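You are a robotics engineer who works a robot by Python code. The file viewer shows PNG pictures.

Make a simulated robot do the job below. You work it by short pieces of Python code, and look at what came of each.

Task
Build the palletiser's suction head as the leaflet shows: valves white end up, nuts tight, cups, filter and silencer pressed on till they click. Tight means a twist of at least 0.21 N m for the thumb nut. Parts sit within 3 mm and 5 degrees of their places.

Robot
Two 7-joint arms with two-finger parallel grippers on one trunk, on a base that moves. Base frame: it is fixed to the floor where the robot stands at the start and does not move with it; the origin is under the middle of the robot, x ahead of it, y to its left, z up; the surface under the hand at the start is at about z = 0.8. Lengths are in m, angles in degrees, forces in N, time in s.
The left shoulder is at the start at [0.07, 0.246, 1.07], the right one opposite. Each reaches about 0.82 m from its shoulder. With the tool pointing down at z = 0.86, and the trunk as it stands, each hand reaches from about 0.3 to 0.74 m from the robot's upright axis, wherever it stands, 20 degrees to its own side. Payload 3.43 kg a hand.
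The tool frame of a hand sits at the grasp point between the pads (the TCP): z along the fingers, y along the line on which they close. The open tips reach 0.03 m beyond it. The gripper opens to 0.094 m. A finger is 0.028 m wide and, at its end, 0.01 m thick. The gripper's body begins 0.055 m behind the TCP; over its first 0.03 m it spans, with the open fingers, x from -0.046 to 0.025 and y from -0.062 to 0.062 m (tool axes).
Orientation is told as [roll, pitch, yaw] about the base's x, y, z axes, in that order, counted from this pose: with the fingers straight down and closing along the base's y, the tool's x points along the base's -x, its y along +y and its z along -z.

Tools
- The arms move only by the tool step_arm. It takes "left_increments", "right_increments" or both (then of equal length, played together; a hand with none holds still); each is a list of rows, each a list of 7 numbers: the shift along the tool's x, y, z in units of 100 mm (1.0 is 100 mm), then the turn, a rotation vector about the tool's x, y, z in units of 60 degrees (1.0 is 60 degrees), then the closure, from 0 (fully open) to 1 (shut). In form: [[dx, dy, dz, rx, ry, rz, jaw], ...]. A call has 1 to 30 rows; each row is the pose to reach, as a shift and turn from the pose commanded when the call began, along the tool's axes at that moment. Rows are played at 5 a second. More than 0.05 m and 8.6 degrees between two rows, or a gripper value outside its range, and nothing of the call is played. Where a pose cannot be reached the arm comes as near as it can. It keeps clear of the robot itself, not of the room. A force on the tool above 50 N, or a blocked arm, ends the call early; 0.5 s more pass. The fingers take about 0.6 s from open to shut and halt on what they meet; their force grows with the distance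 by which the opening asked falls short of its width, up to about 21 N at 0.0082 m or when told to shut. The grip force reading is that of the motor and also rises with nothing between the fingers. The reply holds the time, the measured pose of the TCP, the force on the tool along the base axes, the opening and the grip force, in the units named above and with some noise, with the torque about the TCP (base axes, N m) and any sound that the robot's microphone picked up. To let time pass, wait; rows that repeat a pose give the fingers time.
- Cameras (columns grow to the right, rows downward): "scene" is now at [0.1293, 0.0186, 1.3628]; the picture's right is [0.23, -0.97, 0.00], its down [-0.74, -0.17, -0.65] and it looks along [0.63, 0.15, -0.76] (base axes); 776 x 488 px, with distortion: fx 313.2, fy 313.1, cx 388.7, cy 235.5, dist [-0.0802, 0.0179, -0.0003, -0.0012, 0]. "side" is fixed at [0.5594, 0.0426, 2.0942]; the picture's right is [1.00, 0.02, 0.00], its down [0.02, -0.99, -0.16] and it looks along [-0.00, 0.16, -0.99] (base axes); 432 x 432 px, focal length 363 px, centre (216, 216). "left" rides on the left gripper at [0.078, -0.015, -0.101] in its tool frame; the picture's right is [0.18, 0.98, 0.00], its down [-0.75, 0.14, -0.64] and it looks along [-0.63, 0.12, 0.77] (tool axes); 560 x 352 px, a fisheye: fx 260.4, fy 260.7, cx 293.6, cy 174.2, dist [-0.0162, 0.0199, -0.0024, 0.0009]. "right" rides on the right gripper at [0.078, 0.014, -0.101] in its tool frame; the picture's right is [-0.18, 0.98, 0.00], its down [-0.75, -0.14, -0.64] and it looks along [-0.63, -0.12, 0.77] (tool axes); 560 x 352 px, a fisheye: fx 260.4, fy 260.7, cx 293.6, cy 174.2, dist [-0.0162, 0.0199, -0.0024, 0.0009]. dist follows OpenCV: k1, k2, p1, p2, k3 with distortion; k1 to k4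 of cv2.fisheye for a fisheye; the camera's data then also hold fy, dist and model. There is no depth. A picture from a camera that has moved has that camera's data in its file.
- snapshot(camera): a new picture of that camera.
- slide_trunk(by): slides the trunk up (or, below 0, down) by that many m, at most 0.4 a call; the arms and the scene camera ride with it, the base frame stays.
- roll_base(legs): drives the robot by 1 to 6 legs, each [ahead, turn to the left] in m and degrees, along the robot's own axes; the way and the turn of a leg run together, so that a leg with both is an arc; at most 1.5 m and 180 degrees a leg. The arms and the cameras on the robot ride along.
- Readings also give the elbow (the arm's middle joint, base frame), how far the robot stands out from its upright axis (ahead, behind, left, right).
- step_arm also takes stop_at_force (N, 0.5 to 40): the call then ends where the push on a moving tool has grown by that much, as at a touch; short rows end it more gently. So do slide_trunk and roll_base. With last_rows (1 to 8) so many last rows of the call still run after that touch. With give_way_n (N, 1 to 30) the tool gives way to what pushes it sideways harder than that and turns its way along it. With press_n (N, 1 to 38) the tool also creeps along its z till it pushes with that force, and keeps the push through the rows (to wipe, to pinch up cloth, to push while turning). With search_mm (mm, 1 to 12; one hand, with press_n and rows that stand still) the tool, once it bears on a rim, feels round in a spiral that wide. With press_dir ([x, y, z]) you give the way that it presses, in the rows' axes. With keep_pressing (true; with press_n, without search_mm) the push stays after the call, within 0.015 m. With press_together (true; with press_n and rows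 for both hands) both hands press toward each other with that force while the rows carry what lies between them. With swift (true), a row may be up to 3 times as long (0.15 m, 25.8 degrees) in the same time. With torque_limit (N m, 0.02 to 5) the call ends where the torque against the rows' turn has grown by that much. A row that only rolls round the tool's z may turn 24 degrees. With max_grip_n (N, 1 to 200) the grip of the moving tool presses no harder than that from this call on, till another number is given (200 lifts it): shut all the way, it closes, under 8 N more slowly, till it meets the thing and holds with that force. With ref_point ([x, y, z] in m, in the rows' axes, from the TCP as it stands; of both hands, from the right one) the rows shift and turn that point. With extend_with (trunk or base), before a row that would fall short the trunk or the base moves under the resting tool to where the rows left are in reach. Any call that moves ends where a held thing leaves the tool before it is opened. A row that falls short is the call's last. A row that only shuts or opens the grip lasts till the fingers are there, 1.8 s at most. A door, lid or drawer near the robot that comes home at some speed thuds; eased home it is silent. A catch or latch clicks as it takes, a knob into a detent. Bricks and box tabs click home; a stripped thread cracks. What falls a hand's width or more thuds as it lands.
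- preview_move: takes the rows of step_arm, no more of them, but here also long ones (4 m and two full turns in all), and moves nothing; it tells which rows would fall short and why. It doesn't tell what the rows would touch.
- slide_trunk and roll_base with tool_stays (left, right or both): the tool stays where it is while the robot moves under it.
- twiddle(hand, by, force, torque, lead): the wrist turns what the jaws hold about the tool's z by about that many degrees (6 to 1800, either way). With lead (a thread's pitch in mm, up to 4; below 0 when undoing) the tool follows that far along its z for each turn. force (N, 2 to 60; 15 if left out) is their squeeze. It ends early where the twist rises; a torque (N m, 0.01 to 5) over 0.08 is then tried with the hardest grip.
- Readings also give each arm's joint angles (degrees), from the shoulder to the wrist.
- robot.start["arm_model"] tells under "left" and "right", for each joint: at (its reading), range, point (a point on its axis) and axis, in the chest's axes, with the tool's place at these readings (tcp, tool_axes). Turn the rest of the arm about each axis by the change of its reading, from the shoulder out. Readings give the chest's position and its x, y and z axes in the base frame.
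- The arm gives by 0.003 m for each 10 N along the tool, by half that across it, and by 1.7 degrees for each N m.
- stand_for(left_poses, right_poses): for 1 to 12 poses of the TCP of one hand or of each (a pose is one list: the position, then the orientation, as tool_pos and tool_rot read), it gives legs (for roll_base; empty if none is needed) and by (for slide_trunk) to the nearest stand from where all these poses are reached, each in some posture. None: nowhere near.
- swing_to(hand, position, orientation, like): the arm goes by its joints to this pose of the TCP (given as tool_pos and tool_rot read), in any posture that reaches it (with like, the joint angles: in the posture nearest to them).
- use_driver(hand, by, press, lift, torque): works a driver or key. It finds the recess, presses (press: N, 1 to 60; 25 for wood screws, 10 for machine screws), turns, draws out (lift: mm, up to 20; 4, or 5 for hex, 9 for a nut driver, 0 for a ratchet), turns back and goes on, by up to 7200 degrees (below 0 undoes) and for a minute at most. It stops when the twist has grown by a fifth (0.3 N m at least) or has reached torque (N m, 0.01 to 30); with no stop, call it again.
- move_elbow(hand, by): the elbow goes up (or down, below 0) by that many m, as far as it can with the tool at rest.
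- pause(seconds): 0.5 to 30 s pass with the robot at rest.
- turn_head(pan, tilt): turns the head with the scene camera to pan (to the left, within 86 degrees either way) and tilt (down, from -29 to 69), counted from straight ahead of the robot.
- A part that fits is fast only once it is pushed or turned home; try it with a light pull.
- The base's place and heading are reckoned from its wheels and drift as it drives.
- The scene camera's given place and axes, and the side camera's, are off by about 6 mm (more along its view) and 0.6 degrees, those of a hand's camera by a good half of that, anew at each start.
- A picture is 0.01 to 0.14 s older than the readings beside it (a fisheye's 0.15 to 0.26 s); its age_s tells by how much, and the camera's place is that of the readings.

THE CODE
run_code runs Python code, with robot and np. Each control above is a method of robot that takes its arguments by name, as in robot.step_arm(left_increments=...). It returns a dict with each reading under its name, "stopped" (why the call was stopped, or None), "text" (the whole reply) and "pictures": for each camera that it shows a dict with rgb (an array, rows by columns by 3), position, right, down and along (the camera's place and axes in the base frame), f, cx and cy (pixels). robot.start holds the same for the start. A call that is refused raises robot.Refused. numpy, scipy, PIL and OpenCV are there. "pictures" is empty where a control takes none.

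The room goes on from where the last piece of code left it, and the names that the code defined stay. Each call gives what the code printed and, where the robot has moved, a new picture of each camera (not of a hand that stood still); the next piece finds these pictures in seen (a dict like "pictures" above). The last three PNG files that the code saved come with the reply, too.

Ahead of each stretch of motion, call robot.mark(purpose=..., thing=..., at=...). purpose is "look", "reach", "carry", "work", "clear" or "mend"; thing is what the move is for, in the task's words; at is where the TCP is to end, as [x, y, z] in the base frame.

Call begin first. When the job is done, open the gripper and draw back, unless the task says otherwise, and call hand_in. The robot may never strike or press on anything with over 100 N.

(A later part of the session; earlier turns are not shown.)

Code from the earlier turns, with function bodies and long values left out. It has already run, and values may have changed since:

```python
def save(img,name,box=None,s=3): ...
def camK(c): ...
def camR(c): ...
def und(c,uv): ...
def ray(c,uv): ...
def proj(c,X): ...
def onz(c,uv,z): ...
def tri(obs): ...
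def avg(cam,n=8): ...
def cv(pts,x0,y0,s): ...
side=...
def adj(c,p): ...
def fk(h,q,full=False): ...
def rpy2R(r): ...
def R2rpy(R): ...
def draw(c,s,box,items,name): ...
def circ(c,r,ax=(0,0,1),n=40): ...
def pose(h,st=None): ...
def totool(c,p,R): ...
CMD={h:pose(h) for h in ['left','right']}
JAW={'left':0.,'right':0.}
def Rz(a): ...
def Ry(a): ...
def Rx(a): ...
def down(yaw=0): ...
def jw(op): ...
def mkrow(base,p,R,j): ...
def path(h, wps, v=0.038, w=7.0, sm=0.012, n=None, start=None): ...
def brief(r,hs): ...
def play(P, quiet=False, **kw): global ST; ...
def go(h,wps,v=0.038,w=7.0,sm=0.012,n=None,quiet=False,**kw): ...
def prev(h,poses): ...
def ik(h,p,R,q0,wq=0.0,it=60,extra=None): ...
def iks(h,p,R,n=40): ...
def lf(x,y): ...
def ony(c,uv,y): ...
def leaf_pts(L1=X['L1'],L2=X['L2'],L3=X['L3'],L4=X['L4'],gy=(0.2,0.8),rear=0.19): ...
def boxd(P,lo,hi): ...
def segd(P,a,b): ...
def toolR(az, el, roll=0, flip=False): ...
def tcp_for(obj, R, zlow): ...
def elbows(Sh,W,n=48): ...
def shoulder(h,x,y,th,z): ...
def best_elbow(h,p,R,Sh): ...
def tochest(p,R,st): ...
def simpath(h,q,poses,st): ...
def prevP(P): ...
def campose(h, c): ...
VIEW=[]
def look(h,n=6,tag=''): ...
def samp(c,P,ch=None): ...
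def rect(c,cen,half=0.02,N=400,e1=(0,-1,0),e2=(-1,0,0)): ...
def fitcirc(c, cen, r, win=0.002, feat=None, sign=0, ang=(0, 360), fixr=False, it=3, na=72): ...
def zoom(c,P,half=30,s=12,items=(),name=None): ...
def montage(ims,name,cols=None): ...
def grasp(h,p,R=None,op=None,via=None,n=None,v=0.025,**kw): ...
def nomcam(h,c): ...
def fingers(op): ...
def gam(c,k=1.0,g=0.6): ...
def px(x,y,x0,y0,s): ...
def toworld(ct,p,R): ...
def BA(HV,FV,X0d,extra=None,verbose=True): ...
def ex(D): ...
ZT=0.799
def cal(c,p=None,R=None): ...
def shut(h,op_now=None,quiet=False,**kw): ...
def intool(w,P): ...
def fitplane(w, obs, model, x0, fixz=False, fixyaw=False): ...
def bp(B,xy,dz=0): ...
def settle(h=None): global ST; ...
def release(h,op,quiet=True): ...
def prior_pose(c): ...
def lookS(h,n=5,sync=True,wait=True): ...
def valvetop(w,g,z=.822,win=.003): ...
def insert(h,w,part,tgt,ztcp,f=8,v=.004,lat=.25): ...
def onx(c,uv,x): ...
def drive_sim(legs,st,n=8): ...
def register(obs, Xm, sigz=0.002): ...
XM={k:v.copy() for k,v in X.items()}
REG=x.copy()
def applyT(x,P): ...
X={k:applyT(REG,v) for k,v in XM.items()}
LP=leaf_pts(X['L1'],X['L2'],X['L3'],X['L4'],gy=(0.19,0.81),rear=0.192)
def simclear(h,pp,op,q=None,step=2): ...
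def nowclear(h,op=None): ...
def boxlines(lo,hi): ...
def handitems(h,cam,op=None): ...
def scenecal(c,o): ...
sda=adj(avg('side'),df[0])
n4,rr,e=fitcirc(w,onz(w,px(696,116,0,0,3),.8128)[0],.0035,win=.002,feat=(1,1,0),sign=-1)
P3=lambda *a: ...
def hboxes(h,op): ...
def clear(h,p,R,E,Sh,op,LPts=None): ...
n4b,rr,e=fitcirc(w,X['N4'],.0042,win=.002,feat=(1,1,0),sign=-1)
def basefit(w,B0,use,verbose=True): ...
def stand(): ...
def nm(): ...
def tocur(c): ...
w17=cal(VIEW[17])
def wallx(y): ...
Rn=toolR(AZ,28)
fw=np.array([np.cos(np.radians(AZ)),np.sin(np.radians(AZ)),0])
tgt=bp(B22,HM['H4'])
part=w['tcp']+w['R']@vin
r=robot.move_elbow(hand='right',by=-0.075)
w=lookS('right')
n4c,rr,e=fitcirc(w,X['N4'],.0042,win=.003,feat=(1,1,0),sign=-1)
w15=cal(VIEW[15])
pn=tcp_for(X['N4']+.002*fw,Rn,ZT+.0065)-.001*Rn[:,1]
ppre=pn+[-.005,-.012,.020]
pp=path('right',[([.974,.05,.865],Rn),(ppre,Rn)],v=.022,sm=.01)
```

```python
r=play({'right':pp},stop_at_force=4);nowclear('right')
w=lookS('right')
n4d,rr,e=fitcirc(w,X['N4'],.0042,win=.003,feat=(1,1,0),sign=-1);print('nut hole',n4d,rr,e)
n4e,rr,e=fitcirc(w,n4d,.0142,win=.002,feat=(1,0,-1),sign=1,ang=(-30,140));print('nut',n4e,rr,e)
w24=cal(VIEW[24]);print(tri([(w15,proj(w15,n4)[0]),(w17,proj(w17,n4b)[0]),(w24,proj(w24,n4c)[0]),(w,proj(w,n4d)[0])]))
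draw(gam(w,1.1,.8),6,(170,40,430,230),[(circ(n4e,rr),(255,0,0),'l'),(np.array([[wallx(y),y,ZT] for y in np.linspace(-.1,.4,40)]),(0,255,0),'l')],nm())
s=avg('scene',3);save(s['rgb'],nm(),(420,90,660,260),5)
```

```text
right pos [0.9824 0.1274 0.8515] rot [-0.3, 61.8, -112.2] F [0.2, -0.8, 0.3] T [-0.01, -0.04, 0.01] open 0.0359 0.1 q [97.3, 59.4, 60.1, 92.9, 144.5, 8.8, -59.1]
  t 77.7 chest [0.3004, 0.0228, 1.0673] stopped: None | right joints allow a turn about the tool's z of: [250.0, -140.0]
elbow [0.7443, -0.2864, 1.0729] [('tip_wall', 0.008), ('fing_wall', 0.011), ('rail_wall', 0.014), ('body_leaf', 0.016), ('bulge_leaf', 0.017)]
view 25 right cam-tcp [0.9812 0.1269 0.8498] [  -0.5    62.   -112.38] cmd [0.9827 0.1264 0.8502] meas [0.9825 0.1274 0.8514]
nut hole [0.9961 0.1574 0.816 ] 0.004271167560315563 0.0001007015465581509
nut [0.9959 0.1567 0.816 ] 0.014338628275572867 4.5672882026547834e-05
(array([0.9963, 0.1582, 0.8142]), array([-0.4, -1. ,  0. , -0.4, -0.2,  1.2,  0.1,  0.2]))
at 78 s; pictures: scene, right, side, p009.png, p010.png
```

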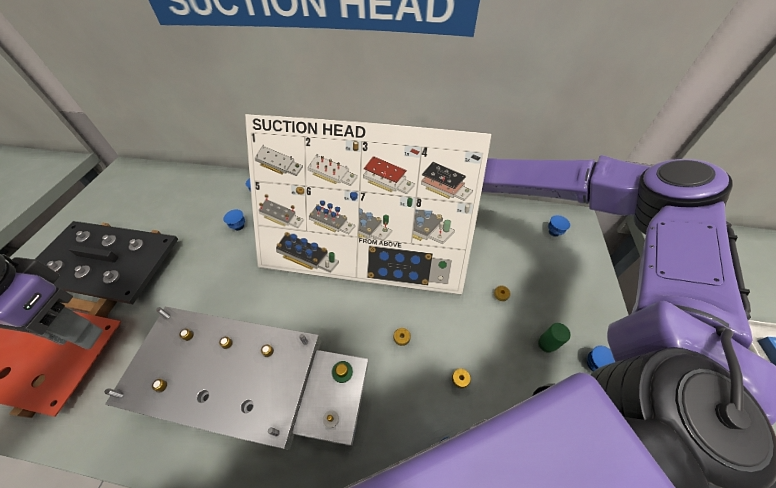

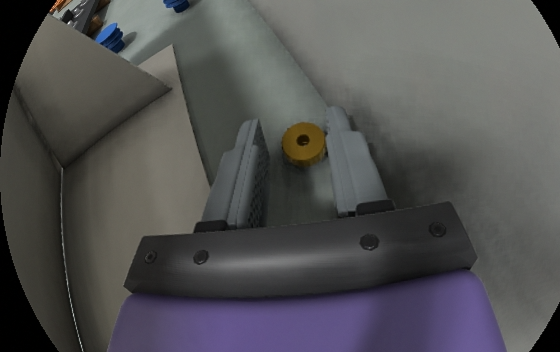

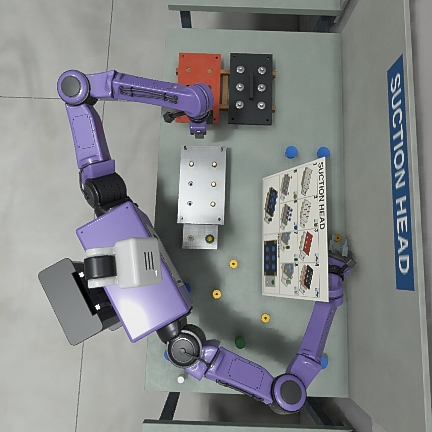

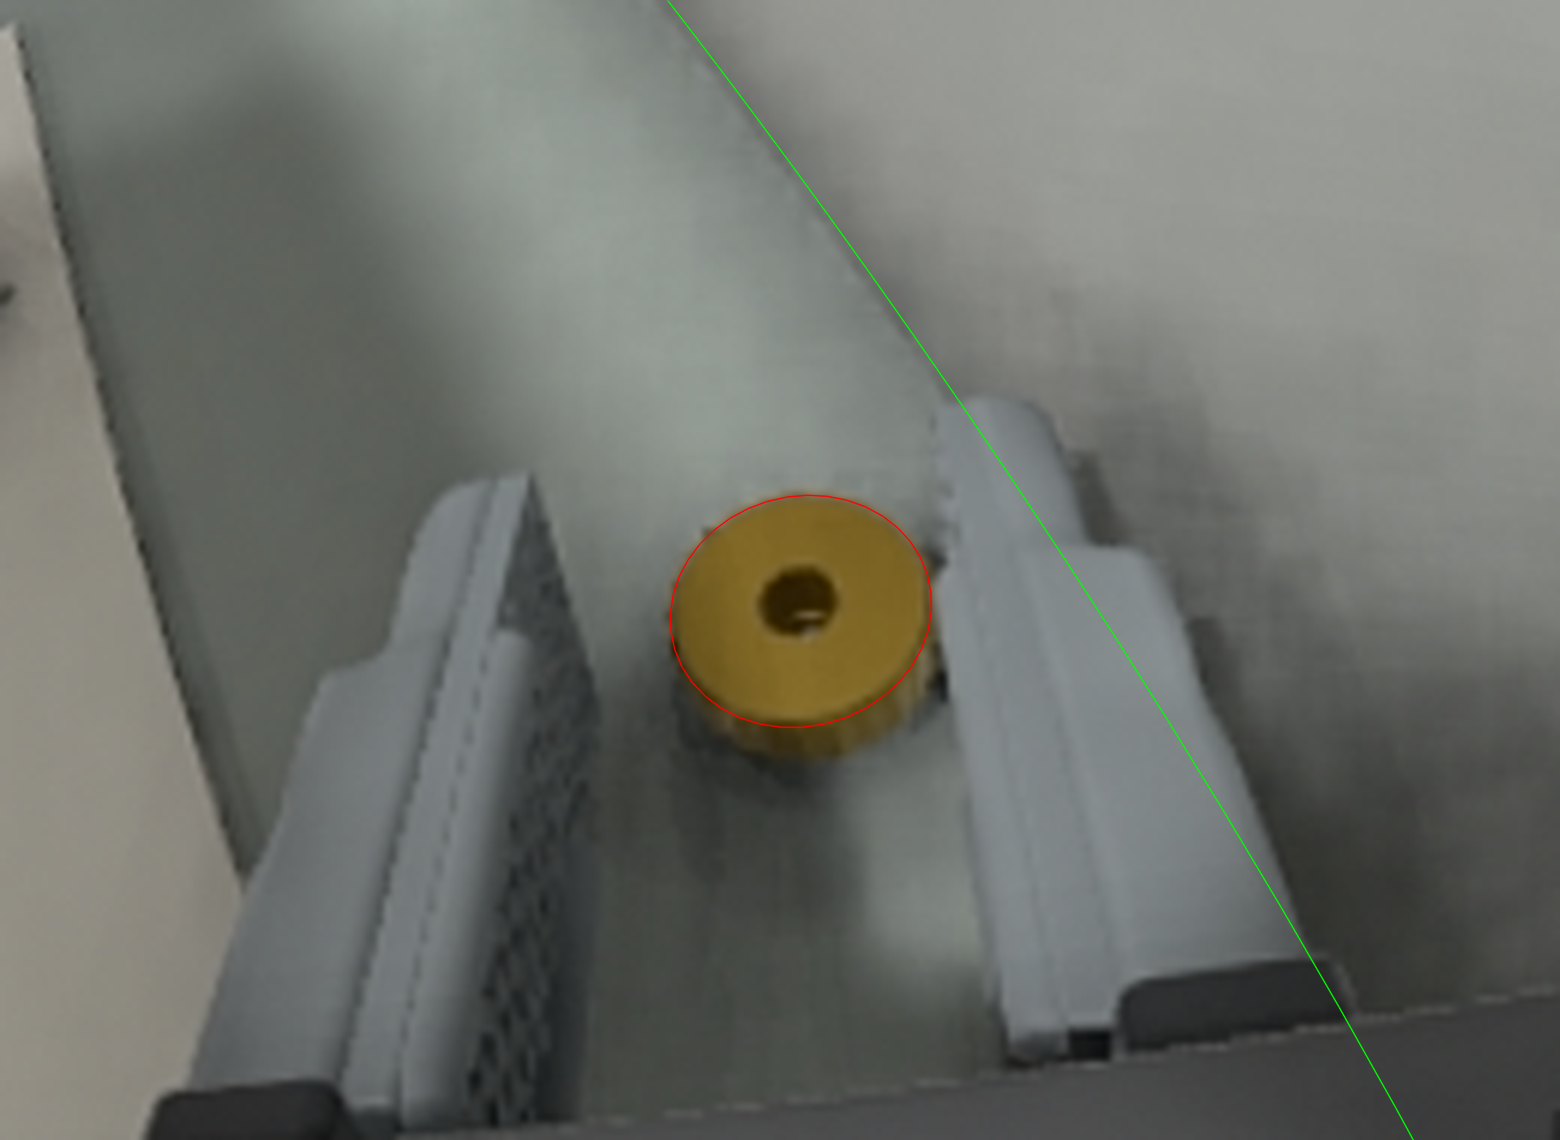

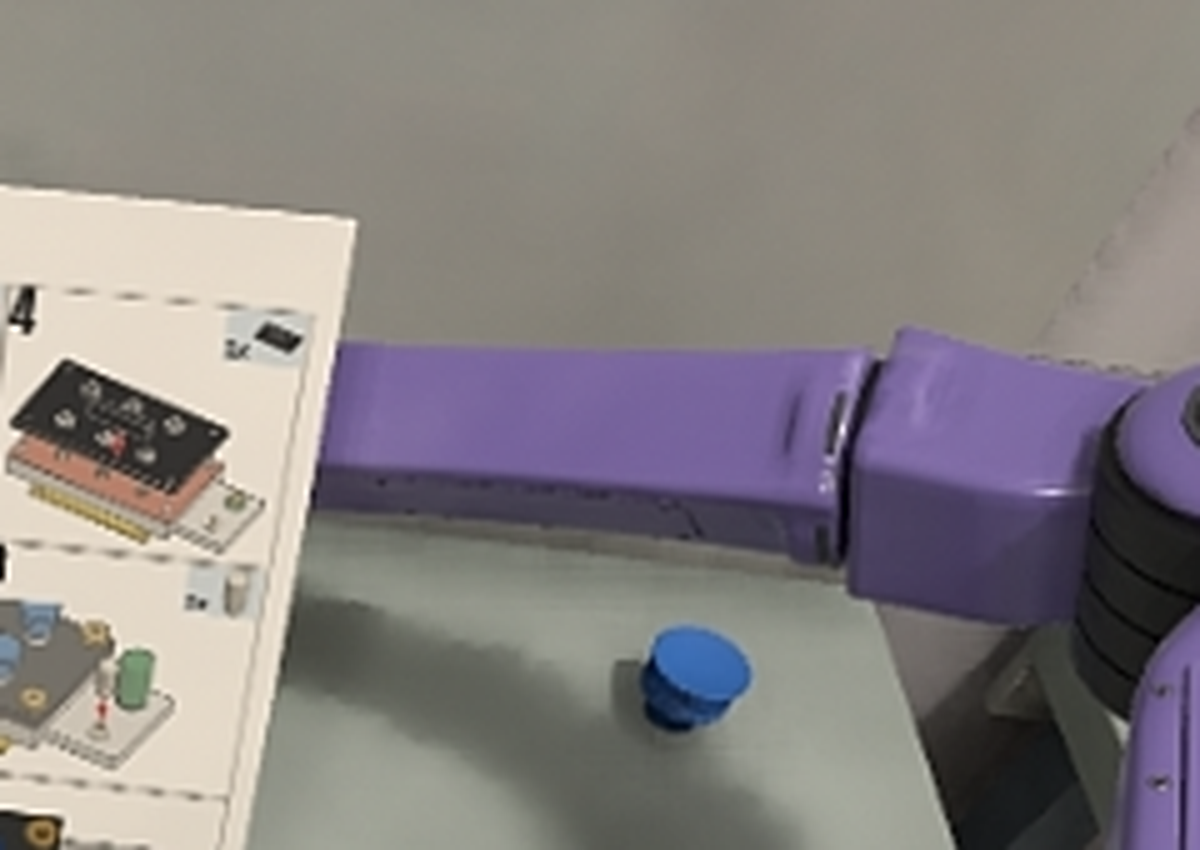

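```python
X['N4']=np.array([.9962,.1577,.8145])
pn=tcp_for(X['N4']+.002*fw,Rn,ZT+.006)-.001*Rn[:,1];print(pn)
pp=path('right',[(pn+[0,-.002,.010],Rn),(pn,Rn)],v=.006,sm=.003)
simclear('right',pp,.036,step=3)
r=play({'right':pp},stop_at_force=4)
w=lookS('right')
nn,rr,e=fitcirc(w,X['N4'],.0142,win=.002,feat=(1,0,-1),sign=1,ang=(60,300));print('nut',nn,rr,e,intool(w,nn),intool(w,nn-[0,0,.01]))
a,_=zoom(gam(w),nn,50,8,[(circ(nn,rr),(255,0,0),'l')])
if not r['stopped'] and abs(intool(w,nn)[1])<.004:
    r=shut('right');w=lookS('right',wait=False);b,_=zoom(gam(w),nn,50,8);montage([a,b],nm())
else: montage([a],nm())
```

```text
[0.9882 0.1406 0.8297]
0 [0.982 0.128 0.85 ] [ 96.  59.  61.  92. 145.   9. -59.] 0.0 [ 0.745 -0.281  1.072] [('tip_wall', 0.007), ('fing_wall', 0.011), ('rail_wall', 0.014)]
3 [0.988 0.138 0.84 ] [ 93.  57.  64.  90. 145.   9. -61.] 0.0 [ 0.749 -0.271  1.063] [('tip_wall', 0.003), ('fing_wall', 0.006), ('rail_wall', 0.009)]
6 [0.988 0.141 0.83 ] [ 90.  56.  66.  88. 145.   9. -62.] 0.0 [ 0.751 -0.267  1.055] [('tip_wall', 0.002), ('fing_wall', 0.006), ('rail_wall', 0.008)]
right pos [0.9883 0.1399 0.8304] rot [0.8, 62.1, -111.3] F [-0.2, 0.1, -0.1] T [0.01, 0.04, 0.01] open 0.0359 0.1 q [88.1, 57.0, 68.6, 88.7, 137.1, 9.0, -55.5]
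  t 80.0 chest [0.3004, 0.0227, 1.0673] stopped: None | right joints allow a turn about the tool's z of: [250.0, -140.0]
view 26 right cam-tcp [0.9873 0.1396 0.8299] [   0.6    62.2  -111.47] cmd [0.9882 0.1406 0.8297] meas [0.988  0.1401 0.8303]
nut [0.9964 0.1573 0.8145] 0.014222629107937184 4.8522197066991815e-05 [-0.0048  0.0015  0.0245] [-0.0136  0.0014  0.0291]
right pos [0.9879 0.1401 0.8305] rot [0.7, 62.3, -111.2] F [-0.1, -0.4, 3.1] T [0.04, 0.01, -0.04] open 0.0287 21.0 q [87.6, 57.1, 69.1, 88.7, 137.1, 9.0, -55.7]
  t 81.8 chest [0.3, 0.0226, 1.0673] stopped: None | right joints allow a turn about the tool's z of: [250.0, -140.0]
view 27 right cam-tcp [0.9874 0.1412 0.8299] [   0.49   62.39 -111.55] cmd [0.9877 0.1399 0.8301] meas [0.9879 0.1401 0.8305]
at 82 s; pictures: scene, right, side, p011.png
```

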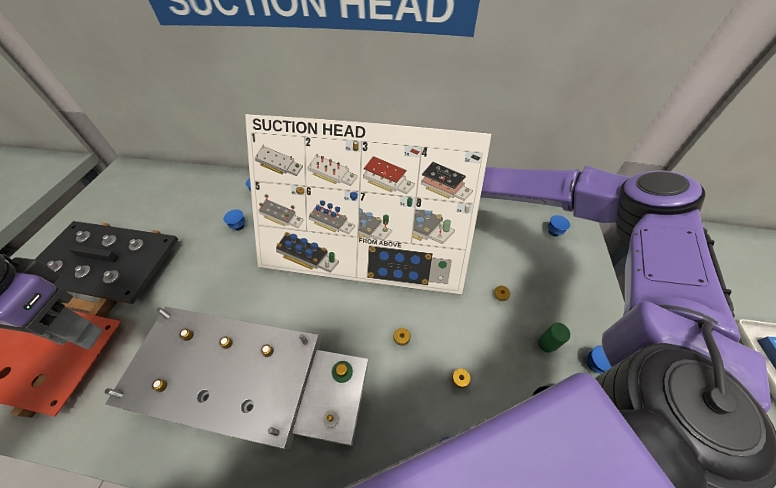

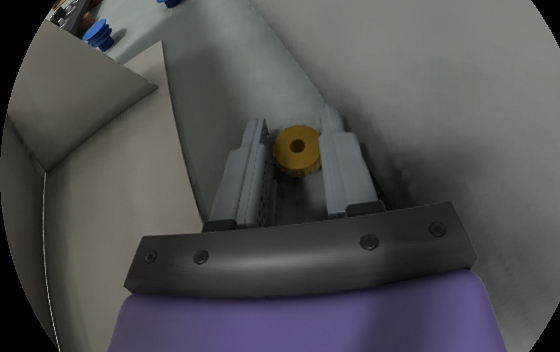

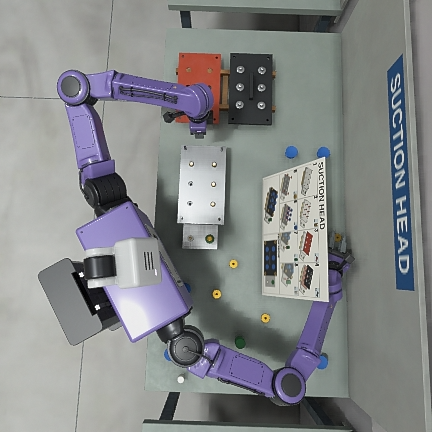

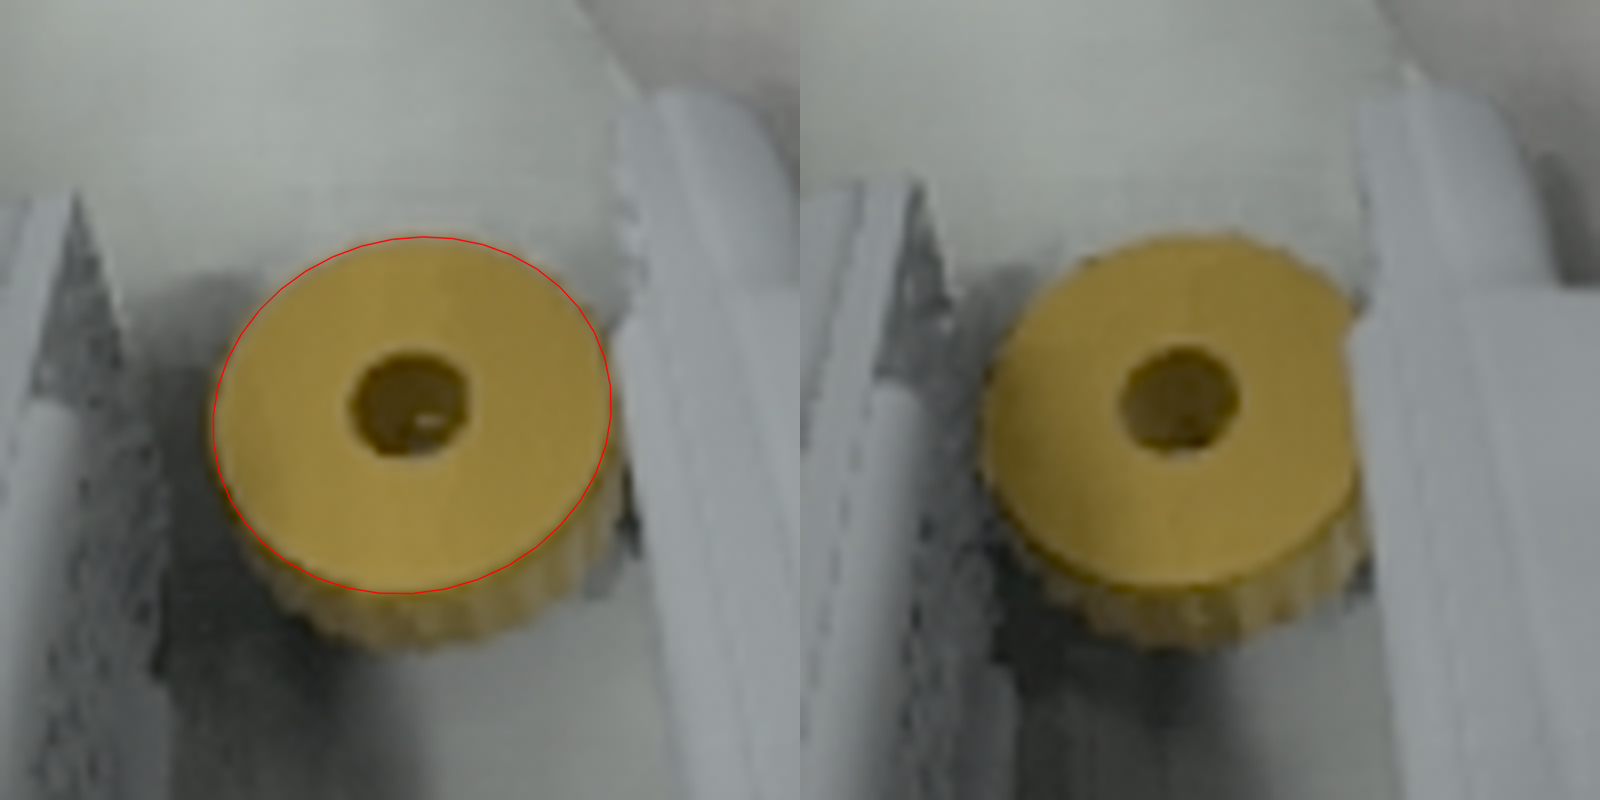

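```python
nin=intool(w,fitcirc(w,nn,.0042,win=.003,feat=(1,1,0),sign=-1)[0]);Rg=w['R'].copy();zg=w['tcp'][2];print(nin,zg)
PARTS={'N1':(.015,.8145),'N2':(.015,.8145),'N3':(.015,.8145),'V5':(.008,.824),'V6':(.008,.824),'C1':(.022,.835),'C2':(.022,.835),'C3':(.022,.835),'C4':(.022,.835),'F':(.018,.858),'S':(.012,.841)}
def partpts(names):
    return np.vstack([circ([X[n][0],X[n][1],z],PARTS[n][0],n=13) for n in names for z in (PARTS[n][1],PARTS[n][1]-.012)]+[np.array([[X[n][0],X[n][1],PARTS[n][1]] for n in names])])
PP=partpts(list(PARTS));Sh=shoulder('right',*stand());res=[]
for x_ in np.arange(.60,.82,.02):
    for y_ in np.arange(-.2,.06,.02):
        dmin=min(np.hypot(x_-X[n][0],y_-X[n][1])-PARTS[n][0] for n in PARTS)
        if dmin<.045: continue
        for az in range(68,150,10):
            R=Rz(az-68)@Rg;p=np.r_[np.array([x_,y_])-(R@nin)[:2],zg];W=p-.19*R[:,2]
            if np.linalg.norm(W-Sh)<.27: continue
            c1=min(v for k,v in clear('right',p,R,None,None,.045).items() if 'leaf' in k);c2=min(v for k,v in clear('right',p,R,None,None,.045,PP).items() if 'leaf' in k)
            if min(c1,c2)>.012: res.append((round(np.hypot(x_-.16,y_-.024),3),round(x_,2),round(y_,2),az,round(float(c1),3),round(float(c2),3),round(dmin,3),round(float(np.linalg.norm(W-Sh)),3)))
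res.sort()
for a in res[:25]: print([float(v) for v in a])
```

```text
[-0.0047 -0.0001  0.0248] 0.8302070887550296
[0.461, 0.62, -0.0, 118.0, 0.036, 0.017, 0.05, 0.272]
[0.461, 0.62, -0.0, 128.0, 0.023, 0.017, 0.05, 0.296]
[0.481, 0.64, -0.0, 118.0, 0.019, 0.02, 0.053, 0.289]
[0.482, 0.64, -0.02, 118.0, 0.032, 0.012, 0.06, 0.29]
[0.482, 0.64, -0.02, 128.0, 0.017, 0.014, 0.06, 0.313]
[0.501, 0.66, -0.0, 108.0, 0.021, 0.014, 0.06, 0.281]
[0.596, 0.72, -0.18, 78.0, 0.125, 0.015, 0.047, 0.323]
[0.596, 0.72, -0.18, 88.0, 0.125, 0.019, 0.047, 0.347]
[0.596, 0.72, -0.18, 98.0, 0.121, 0.022, 0.047, 0.369]
[0.596, 0.72, -0.18, 108.0, 0.115, 0.027, 0.047, 0.388]
[0.596, 0.72, -0.18, 118.0, 0.111, 0.025, 0.047, 0.406]
[0.596, 0.72, -0.18, 128.0, 0.107, 0.02, 0.047, 0.421]
[0.596, 0.72, -0.18, 138.0, 0.105, 0.016, 0.047, 0.433]
[0.596, 0.72, -0.18, 148.0, 0.104, 0.015, 0.047, 0.443]
[0.603, 0.72, -0.2, 78.0, 0.144, 0.019, 0.058, 0.336]
[0.603, 0.72, -0.2, 88.0, 0.145, 0.023, 0.058, 0.359]
[0.603, 0.72, -0.2, 98.0, 0.141, 0.028, 0.058, 0.38]
[0.603, 0.72, -0.2, 108.0, 0.135, 0.028, 0.058, 0.399]
[0.603, 0.72, -0.2, 118.0, 0.131, 0.029, 0.058, 0.415]
[0.603, 0.72, -0.2, 128.0, 0.127, 0.031, 0.058, 0.429]
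[0.603, 0.72, -0.2, 138.0, 0.125, 0.035, 0.058, 0.44]
[0.603, 0.72, -0.2, 148.0, 0.123, 0.034, 0.058, 0.448]
[0.615, 0.74, -0.18, 68.0, 0.115, 0.022, 0.046, 0.31]
[0.615, 0.74, -0.18, 78.0, 0.121, 0.033, 0.046, 0.336]
[0.615, 0.74, -0.18, 88.0, 0.125, 0.035, 0.046, 0.36]
at 82 s; pictures: none, as the robot has not moved
```

```python
Rs=Rz(122-68)@Rg;spot=np.array([.632,-.005]);ps=np.r_[spot-(Rs@nin)[:2],zg];p=CMD['right'][0]
pp=path('right',[(p+[-.003,-.004,.018],Rg),([.976,.06,.862],Rg),([.958,-.02,.872],Rg),([.935,-.08,.885],Rg),([.85,-.135,.905],Rz(16)@Rg),([.745,-.115,.90],Rz(44)@Rg),(ps+[.01,-.01,.05],Rs),(ps+[0,0,.008],Rs)],v=.03,sm=.008)
print(len(pp));simclear('right',pp,.03,step=2);prevP({'right':pp+[(ps,Rs,1.)]})
print(min(min(v for k,v in clear('right',a,b,None,None,.03,PP).items() if 'leaf' in k) for a,b,_ in pp))
```

```text
23
0 [0.986 0.138 0.839] [ 90.  58.  67.  90. 137.   9. -55.] 0.0 [ 0.748 -0.274  1.056] [('tip_wall', 0.007), ('rail_wall', 0.011), ('fing_wall', 0.011)]
2 [0.979 0.09  0.857] [ 93.  67.  67.  96. 135.  13. -57.] 0.0 [ 0.725 -0.317  1.062] [('tip_wall', 0.012), ('body_leaf', 0.012), ('rail_leaf', 0.014)]
4 [0.97  0.032 0.866] [ 92.  78.  69. 102. 135.  19. -64.] 0.0 [ 0.692 -0.359  1.06 ] [('tip_wall', 0.019), ('rail_wall', 0.023), ('fing_wall', 0.023)]
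6 [ 0.956 -0.025  0.873] [ 92.  89.  71. 106. 135.  26. -72.] 0.0 [ 0.652 -0.394  1.059] [('tip_wall', 0.031), ('rail_wall', 0.035), ('fing_wall', 0.035)]
8 [ 0.934 -0.079  0.885] [ 93.  99.  72. 110. 133.  34. -77.] 0.0 [ 0.605 -0.422  1.057] [('tip_wall', 0.051), ('rail_wall', 0.055), ('fing_wall', 0.055)]
10 [ 0.886 -0.112  0.896] [ 94. 108.  73. 113. 132.  50. -90.] 0.0 [ 0.563 -0.438  1.054] [('tip_leaf', 0.081), ('bulge_tab', 0.081), ('fing_leaf', 0.083)]
12 [ 0.836 -0.132  0.904] [  93.  114.   75.  116.  129.   65. -101.] 0.0 [ 0.532 -0.445  1.054] [('tip_leaf', 0.061), ('fing_leaf', 0.082), ('bulge_tab', 0.089)]
14 [ 0.784 -0.123  0.902] [  92.  115.   75.  119.  126.   77. -112.] 0.0 [ 0.529 -0.446  1.057] [('tip_leaf', 0.045), ('fing_leaf', 0.069), ('bulge_tab', 0.087)]
16 [ 0.734 -0.105  0.898] [  90.  115.   75.  125.  122.   83. -118.] 0.0 [ 0.53  -0.446  1.06 ] [('tip_leaf', 0.034), ('fing_leaf', 0.049), ('rail_leaf', 0.078)]
18 [ 0.691 -0.066  0.888] [  89.  113.   73.  133.  122.   76. -114.] 0.0 [ 0.538 -0.444  1.06 ] [('fing_leaf', 0.041), ('tip_leaf', 0.044), ('rail_leaf', 0.053)]
20 [ 0.651 -0.03   0.873] [  88.  109.   69.  138.  121.   67. -110.] 0.0 [ 0.56  -0.439  1.059] [('rail_leaf', 0.039), ('body_leaf', 0.043), ('bulge_leaf', 0.047)]
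22 [ 0.643 -0.022  0.838] [  86.  104.   64.  137.  122.   60. -112.] 0.0 [ 0.578 -0.433  1.058] [('bulge_tab', 0.023), ('fing_tab', 0.026), ('rail_leaf', 0.027)]
every row is in reach
0.027842757010127145
at 82 s; pictures: scene, side
```

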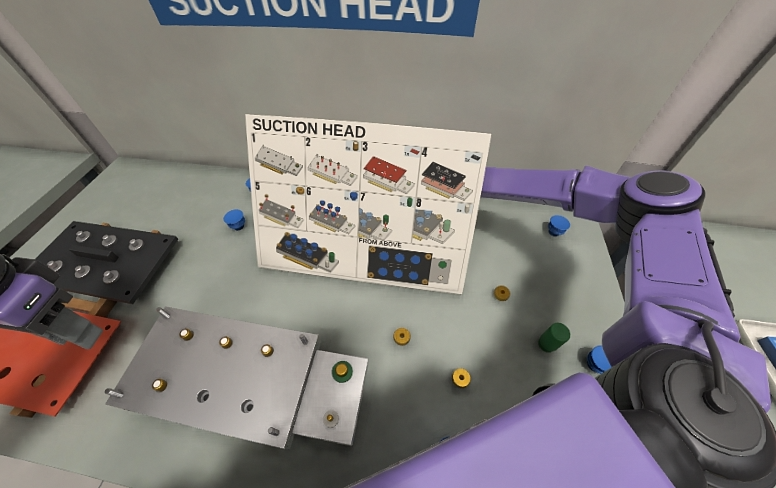

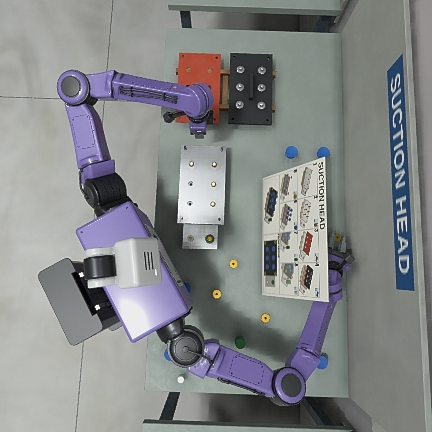

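```python
pp=path('right',[(p+[-.003,-.004,.018],Rg),([.976,.06,.862],Rg),([.958,-.02,.872],Rg),([.935,-.08,.885],Rg),([.85,-.135,.905],Rz(16)@Rg),([.745,-.115,.90],Rz(44)@Rg),(ps+[.01,-.01,.05],Rs),(ps+[0,0,.008],Rs)],v=.021,sm=.008,n=30)
robot.mark(purpose='carry',thing='thumb nut',at=[float(v) for v in ps])
r=play({'right':pp});nowclear('right')
if not r['stopped'] and r['right_opening']>.026:
    r=go('right',[(ps-[0,0,.003],Rs)],v=.004,stop_at_force=2.5)
    w=lookS('right');save(gam(w,1,.8)['rgb'],nm(),None,2.5)
```

```text
right pos [ 0.6437 -0.0229  0.8375] rot [0.2, 62.3, -57.9] F [0.1, 0.1, -0.3] T [0.0, 0.03, 0.0] open 0.0287 20.9 q [88.9, 105.3, 61.0, 137.0, 120.6, 61.1, -111.5]
  t 88.3 chest [0.3002, 0.0226, 1.0672] stopped: None | right joints allow a turn about the tool's z of: [290.0, -60.0]
elbow [0.5745, -0.4376, 1.053] [('bulge_tab', 0.022), ('fing_tab', 0.025), ('rail_leaf', 0.026), ('body_leaf', 0.03), ('bulge_leaf', 0.034)]
right pos [ 0.6438 -0.0213  0.8302] rot [0.1, 62.1, -58.0] F [0.0, 0.3, 0.5] T [0.02, 0.01, 0.0] open 0.0287 20.3 q [88.7, 104.4, 59.5, 136.2, 121.1, 60.0, -112.6]
  t 89.9 chest [0.3003, 0.0226, 1.0671] stopped: stopped in row 5 (right hand): the force on the tool changed by as much as was asked; the commanded pose now lies on the row's line, as far along as the tool got | right joints allow a turn about the tool's z of: [290.0, -60.0] / stopped in row 5 (right hand): the force on the tool changed by as much as was asked; the commanded pose now lies on the row's line, as far along as the tool got
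view 28 right cam-tcp [ 0.6422 -0.0222  0.8305] [ -0.09  62.22 -58.2 ] cmd [ 0.6438 -0.0213  0.8302] meas [ 0.6438 -0.0213  0.8302]
at 90 s; pictures: scene, right, side, p012.png
```

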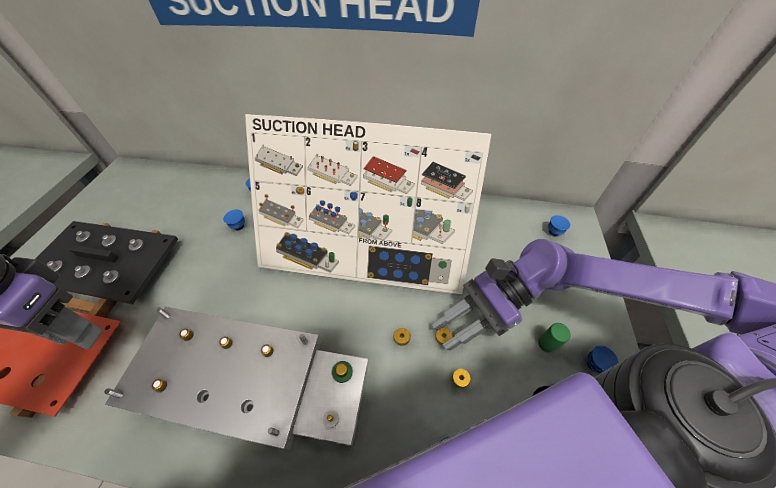

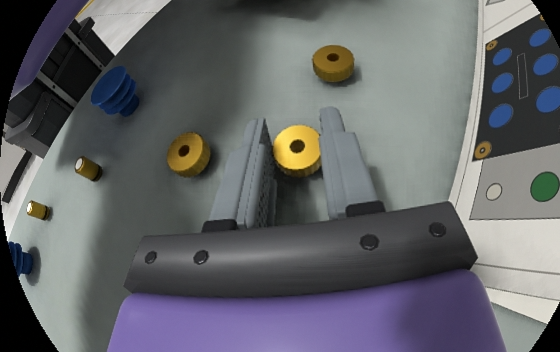

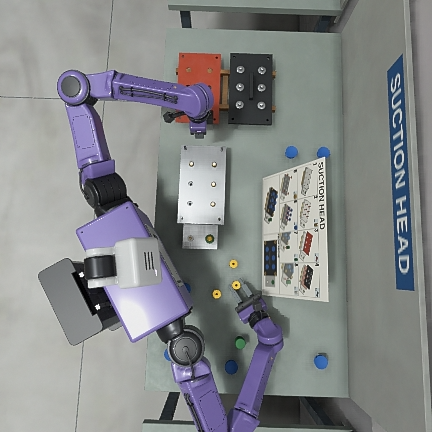

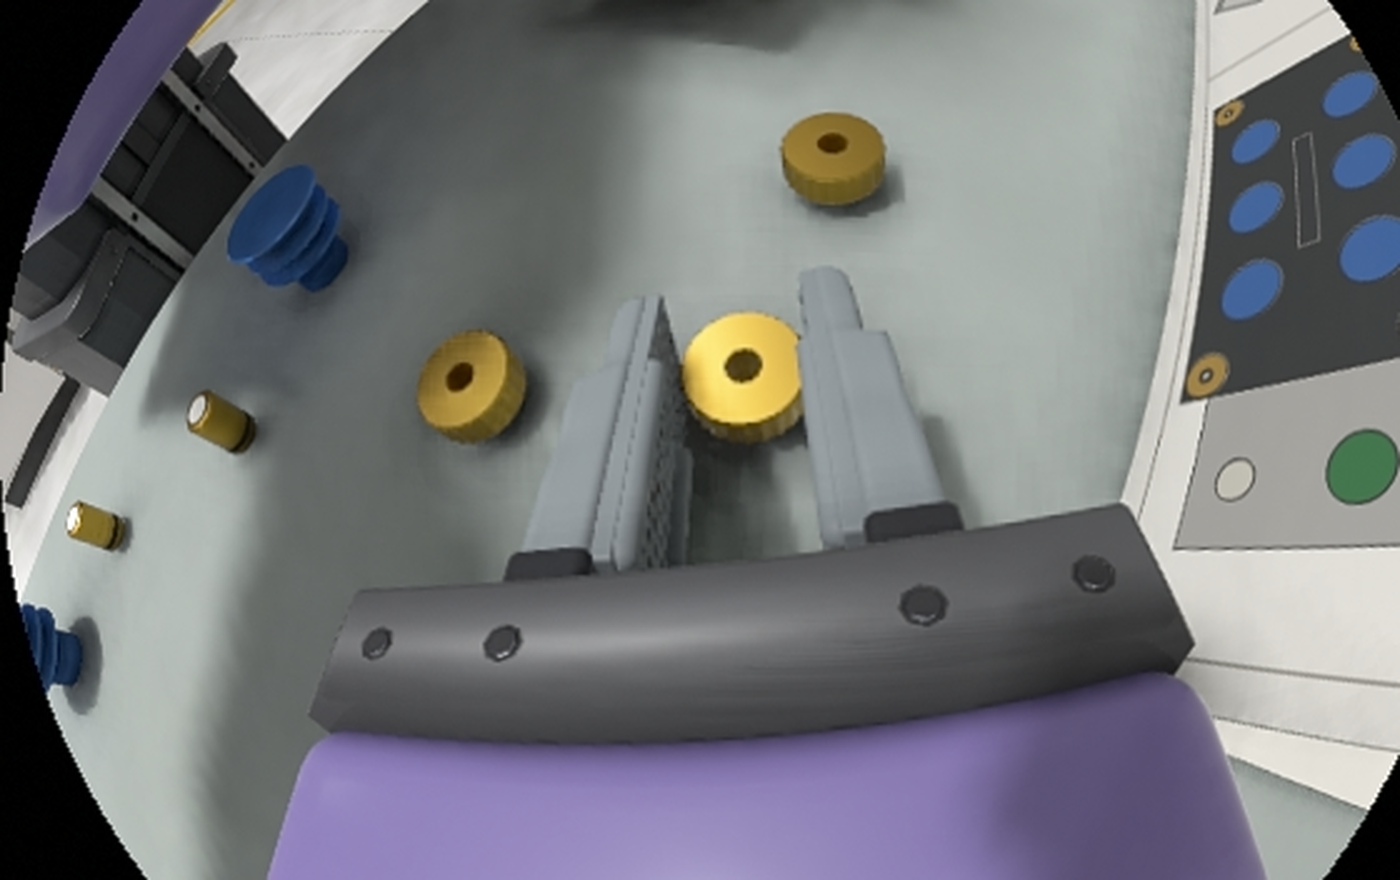

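```python
X['N4']=w['tcp']+w['R']@nin;XM['N4']=(X['N4']-np.array([.6,.2,0])-REG[:3])@Rz(REG[3])+np.array([.6,.2,0]);print(X['N4'],XM['N4'])
w23=cal(VIEW[23]);w14=cal(VIEW[14]);w12=tocur(cal(VIEW[12]));w11=tocur(cal(VIEW[11]));w22=cal(VIEW[22])
save(gam(w23,1,.8)['rgb'],nm(),(330,0,560,240),6)
save(gam(w14,1,.8)['rgb'],nm(),(190,0,470,230),6)
save(gam(w11,1,.8)['rgb'],nm(),(360,70,560,270),7)
```

```text
[ 0.6325 -0.0051  0.8146] [0.6338 0.0023 0.8146]
at 90 s; pictures: p013.png, p014.png, p015.png
```

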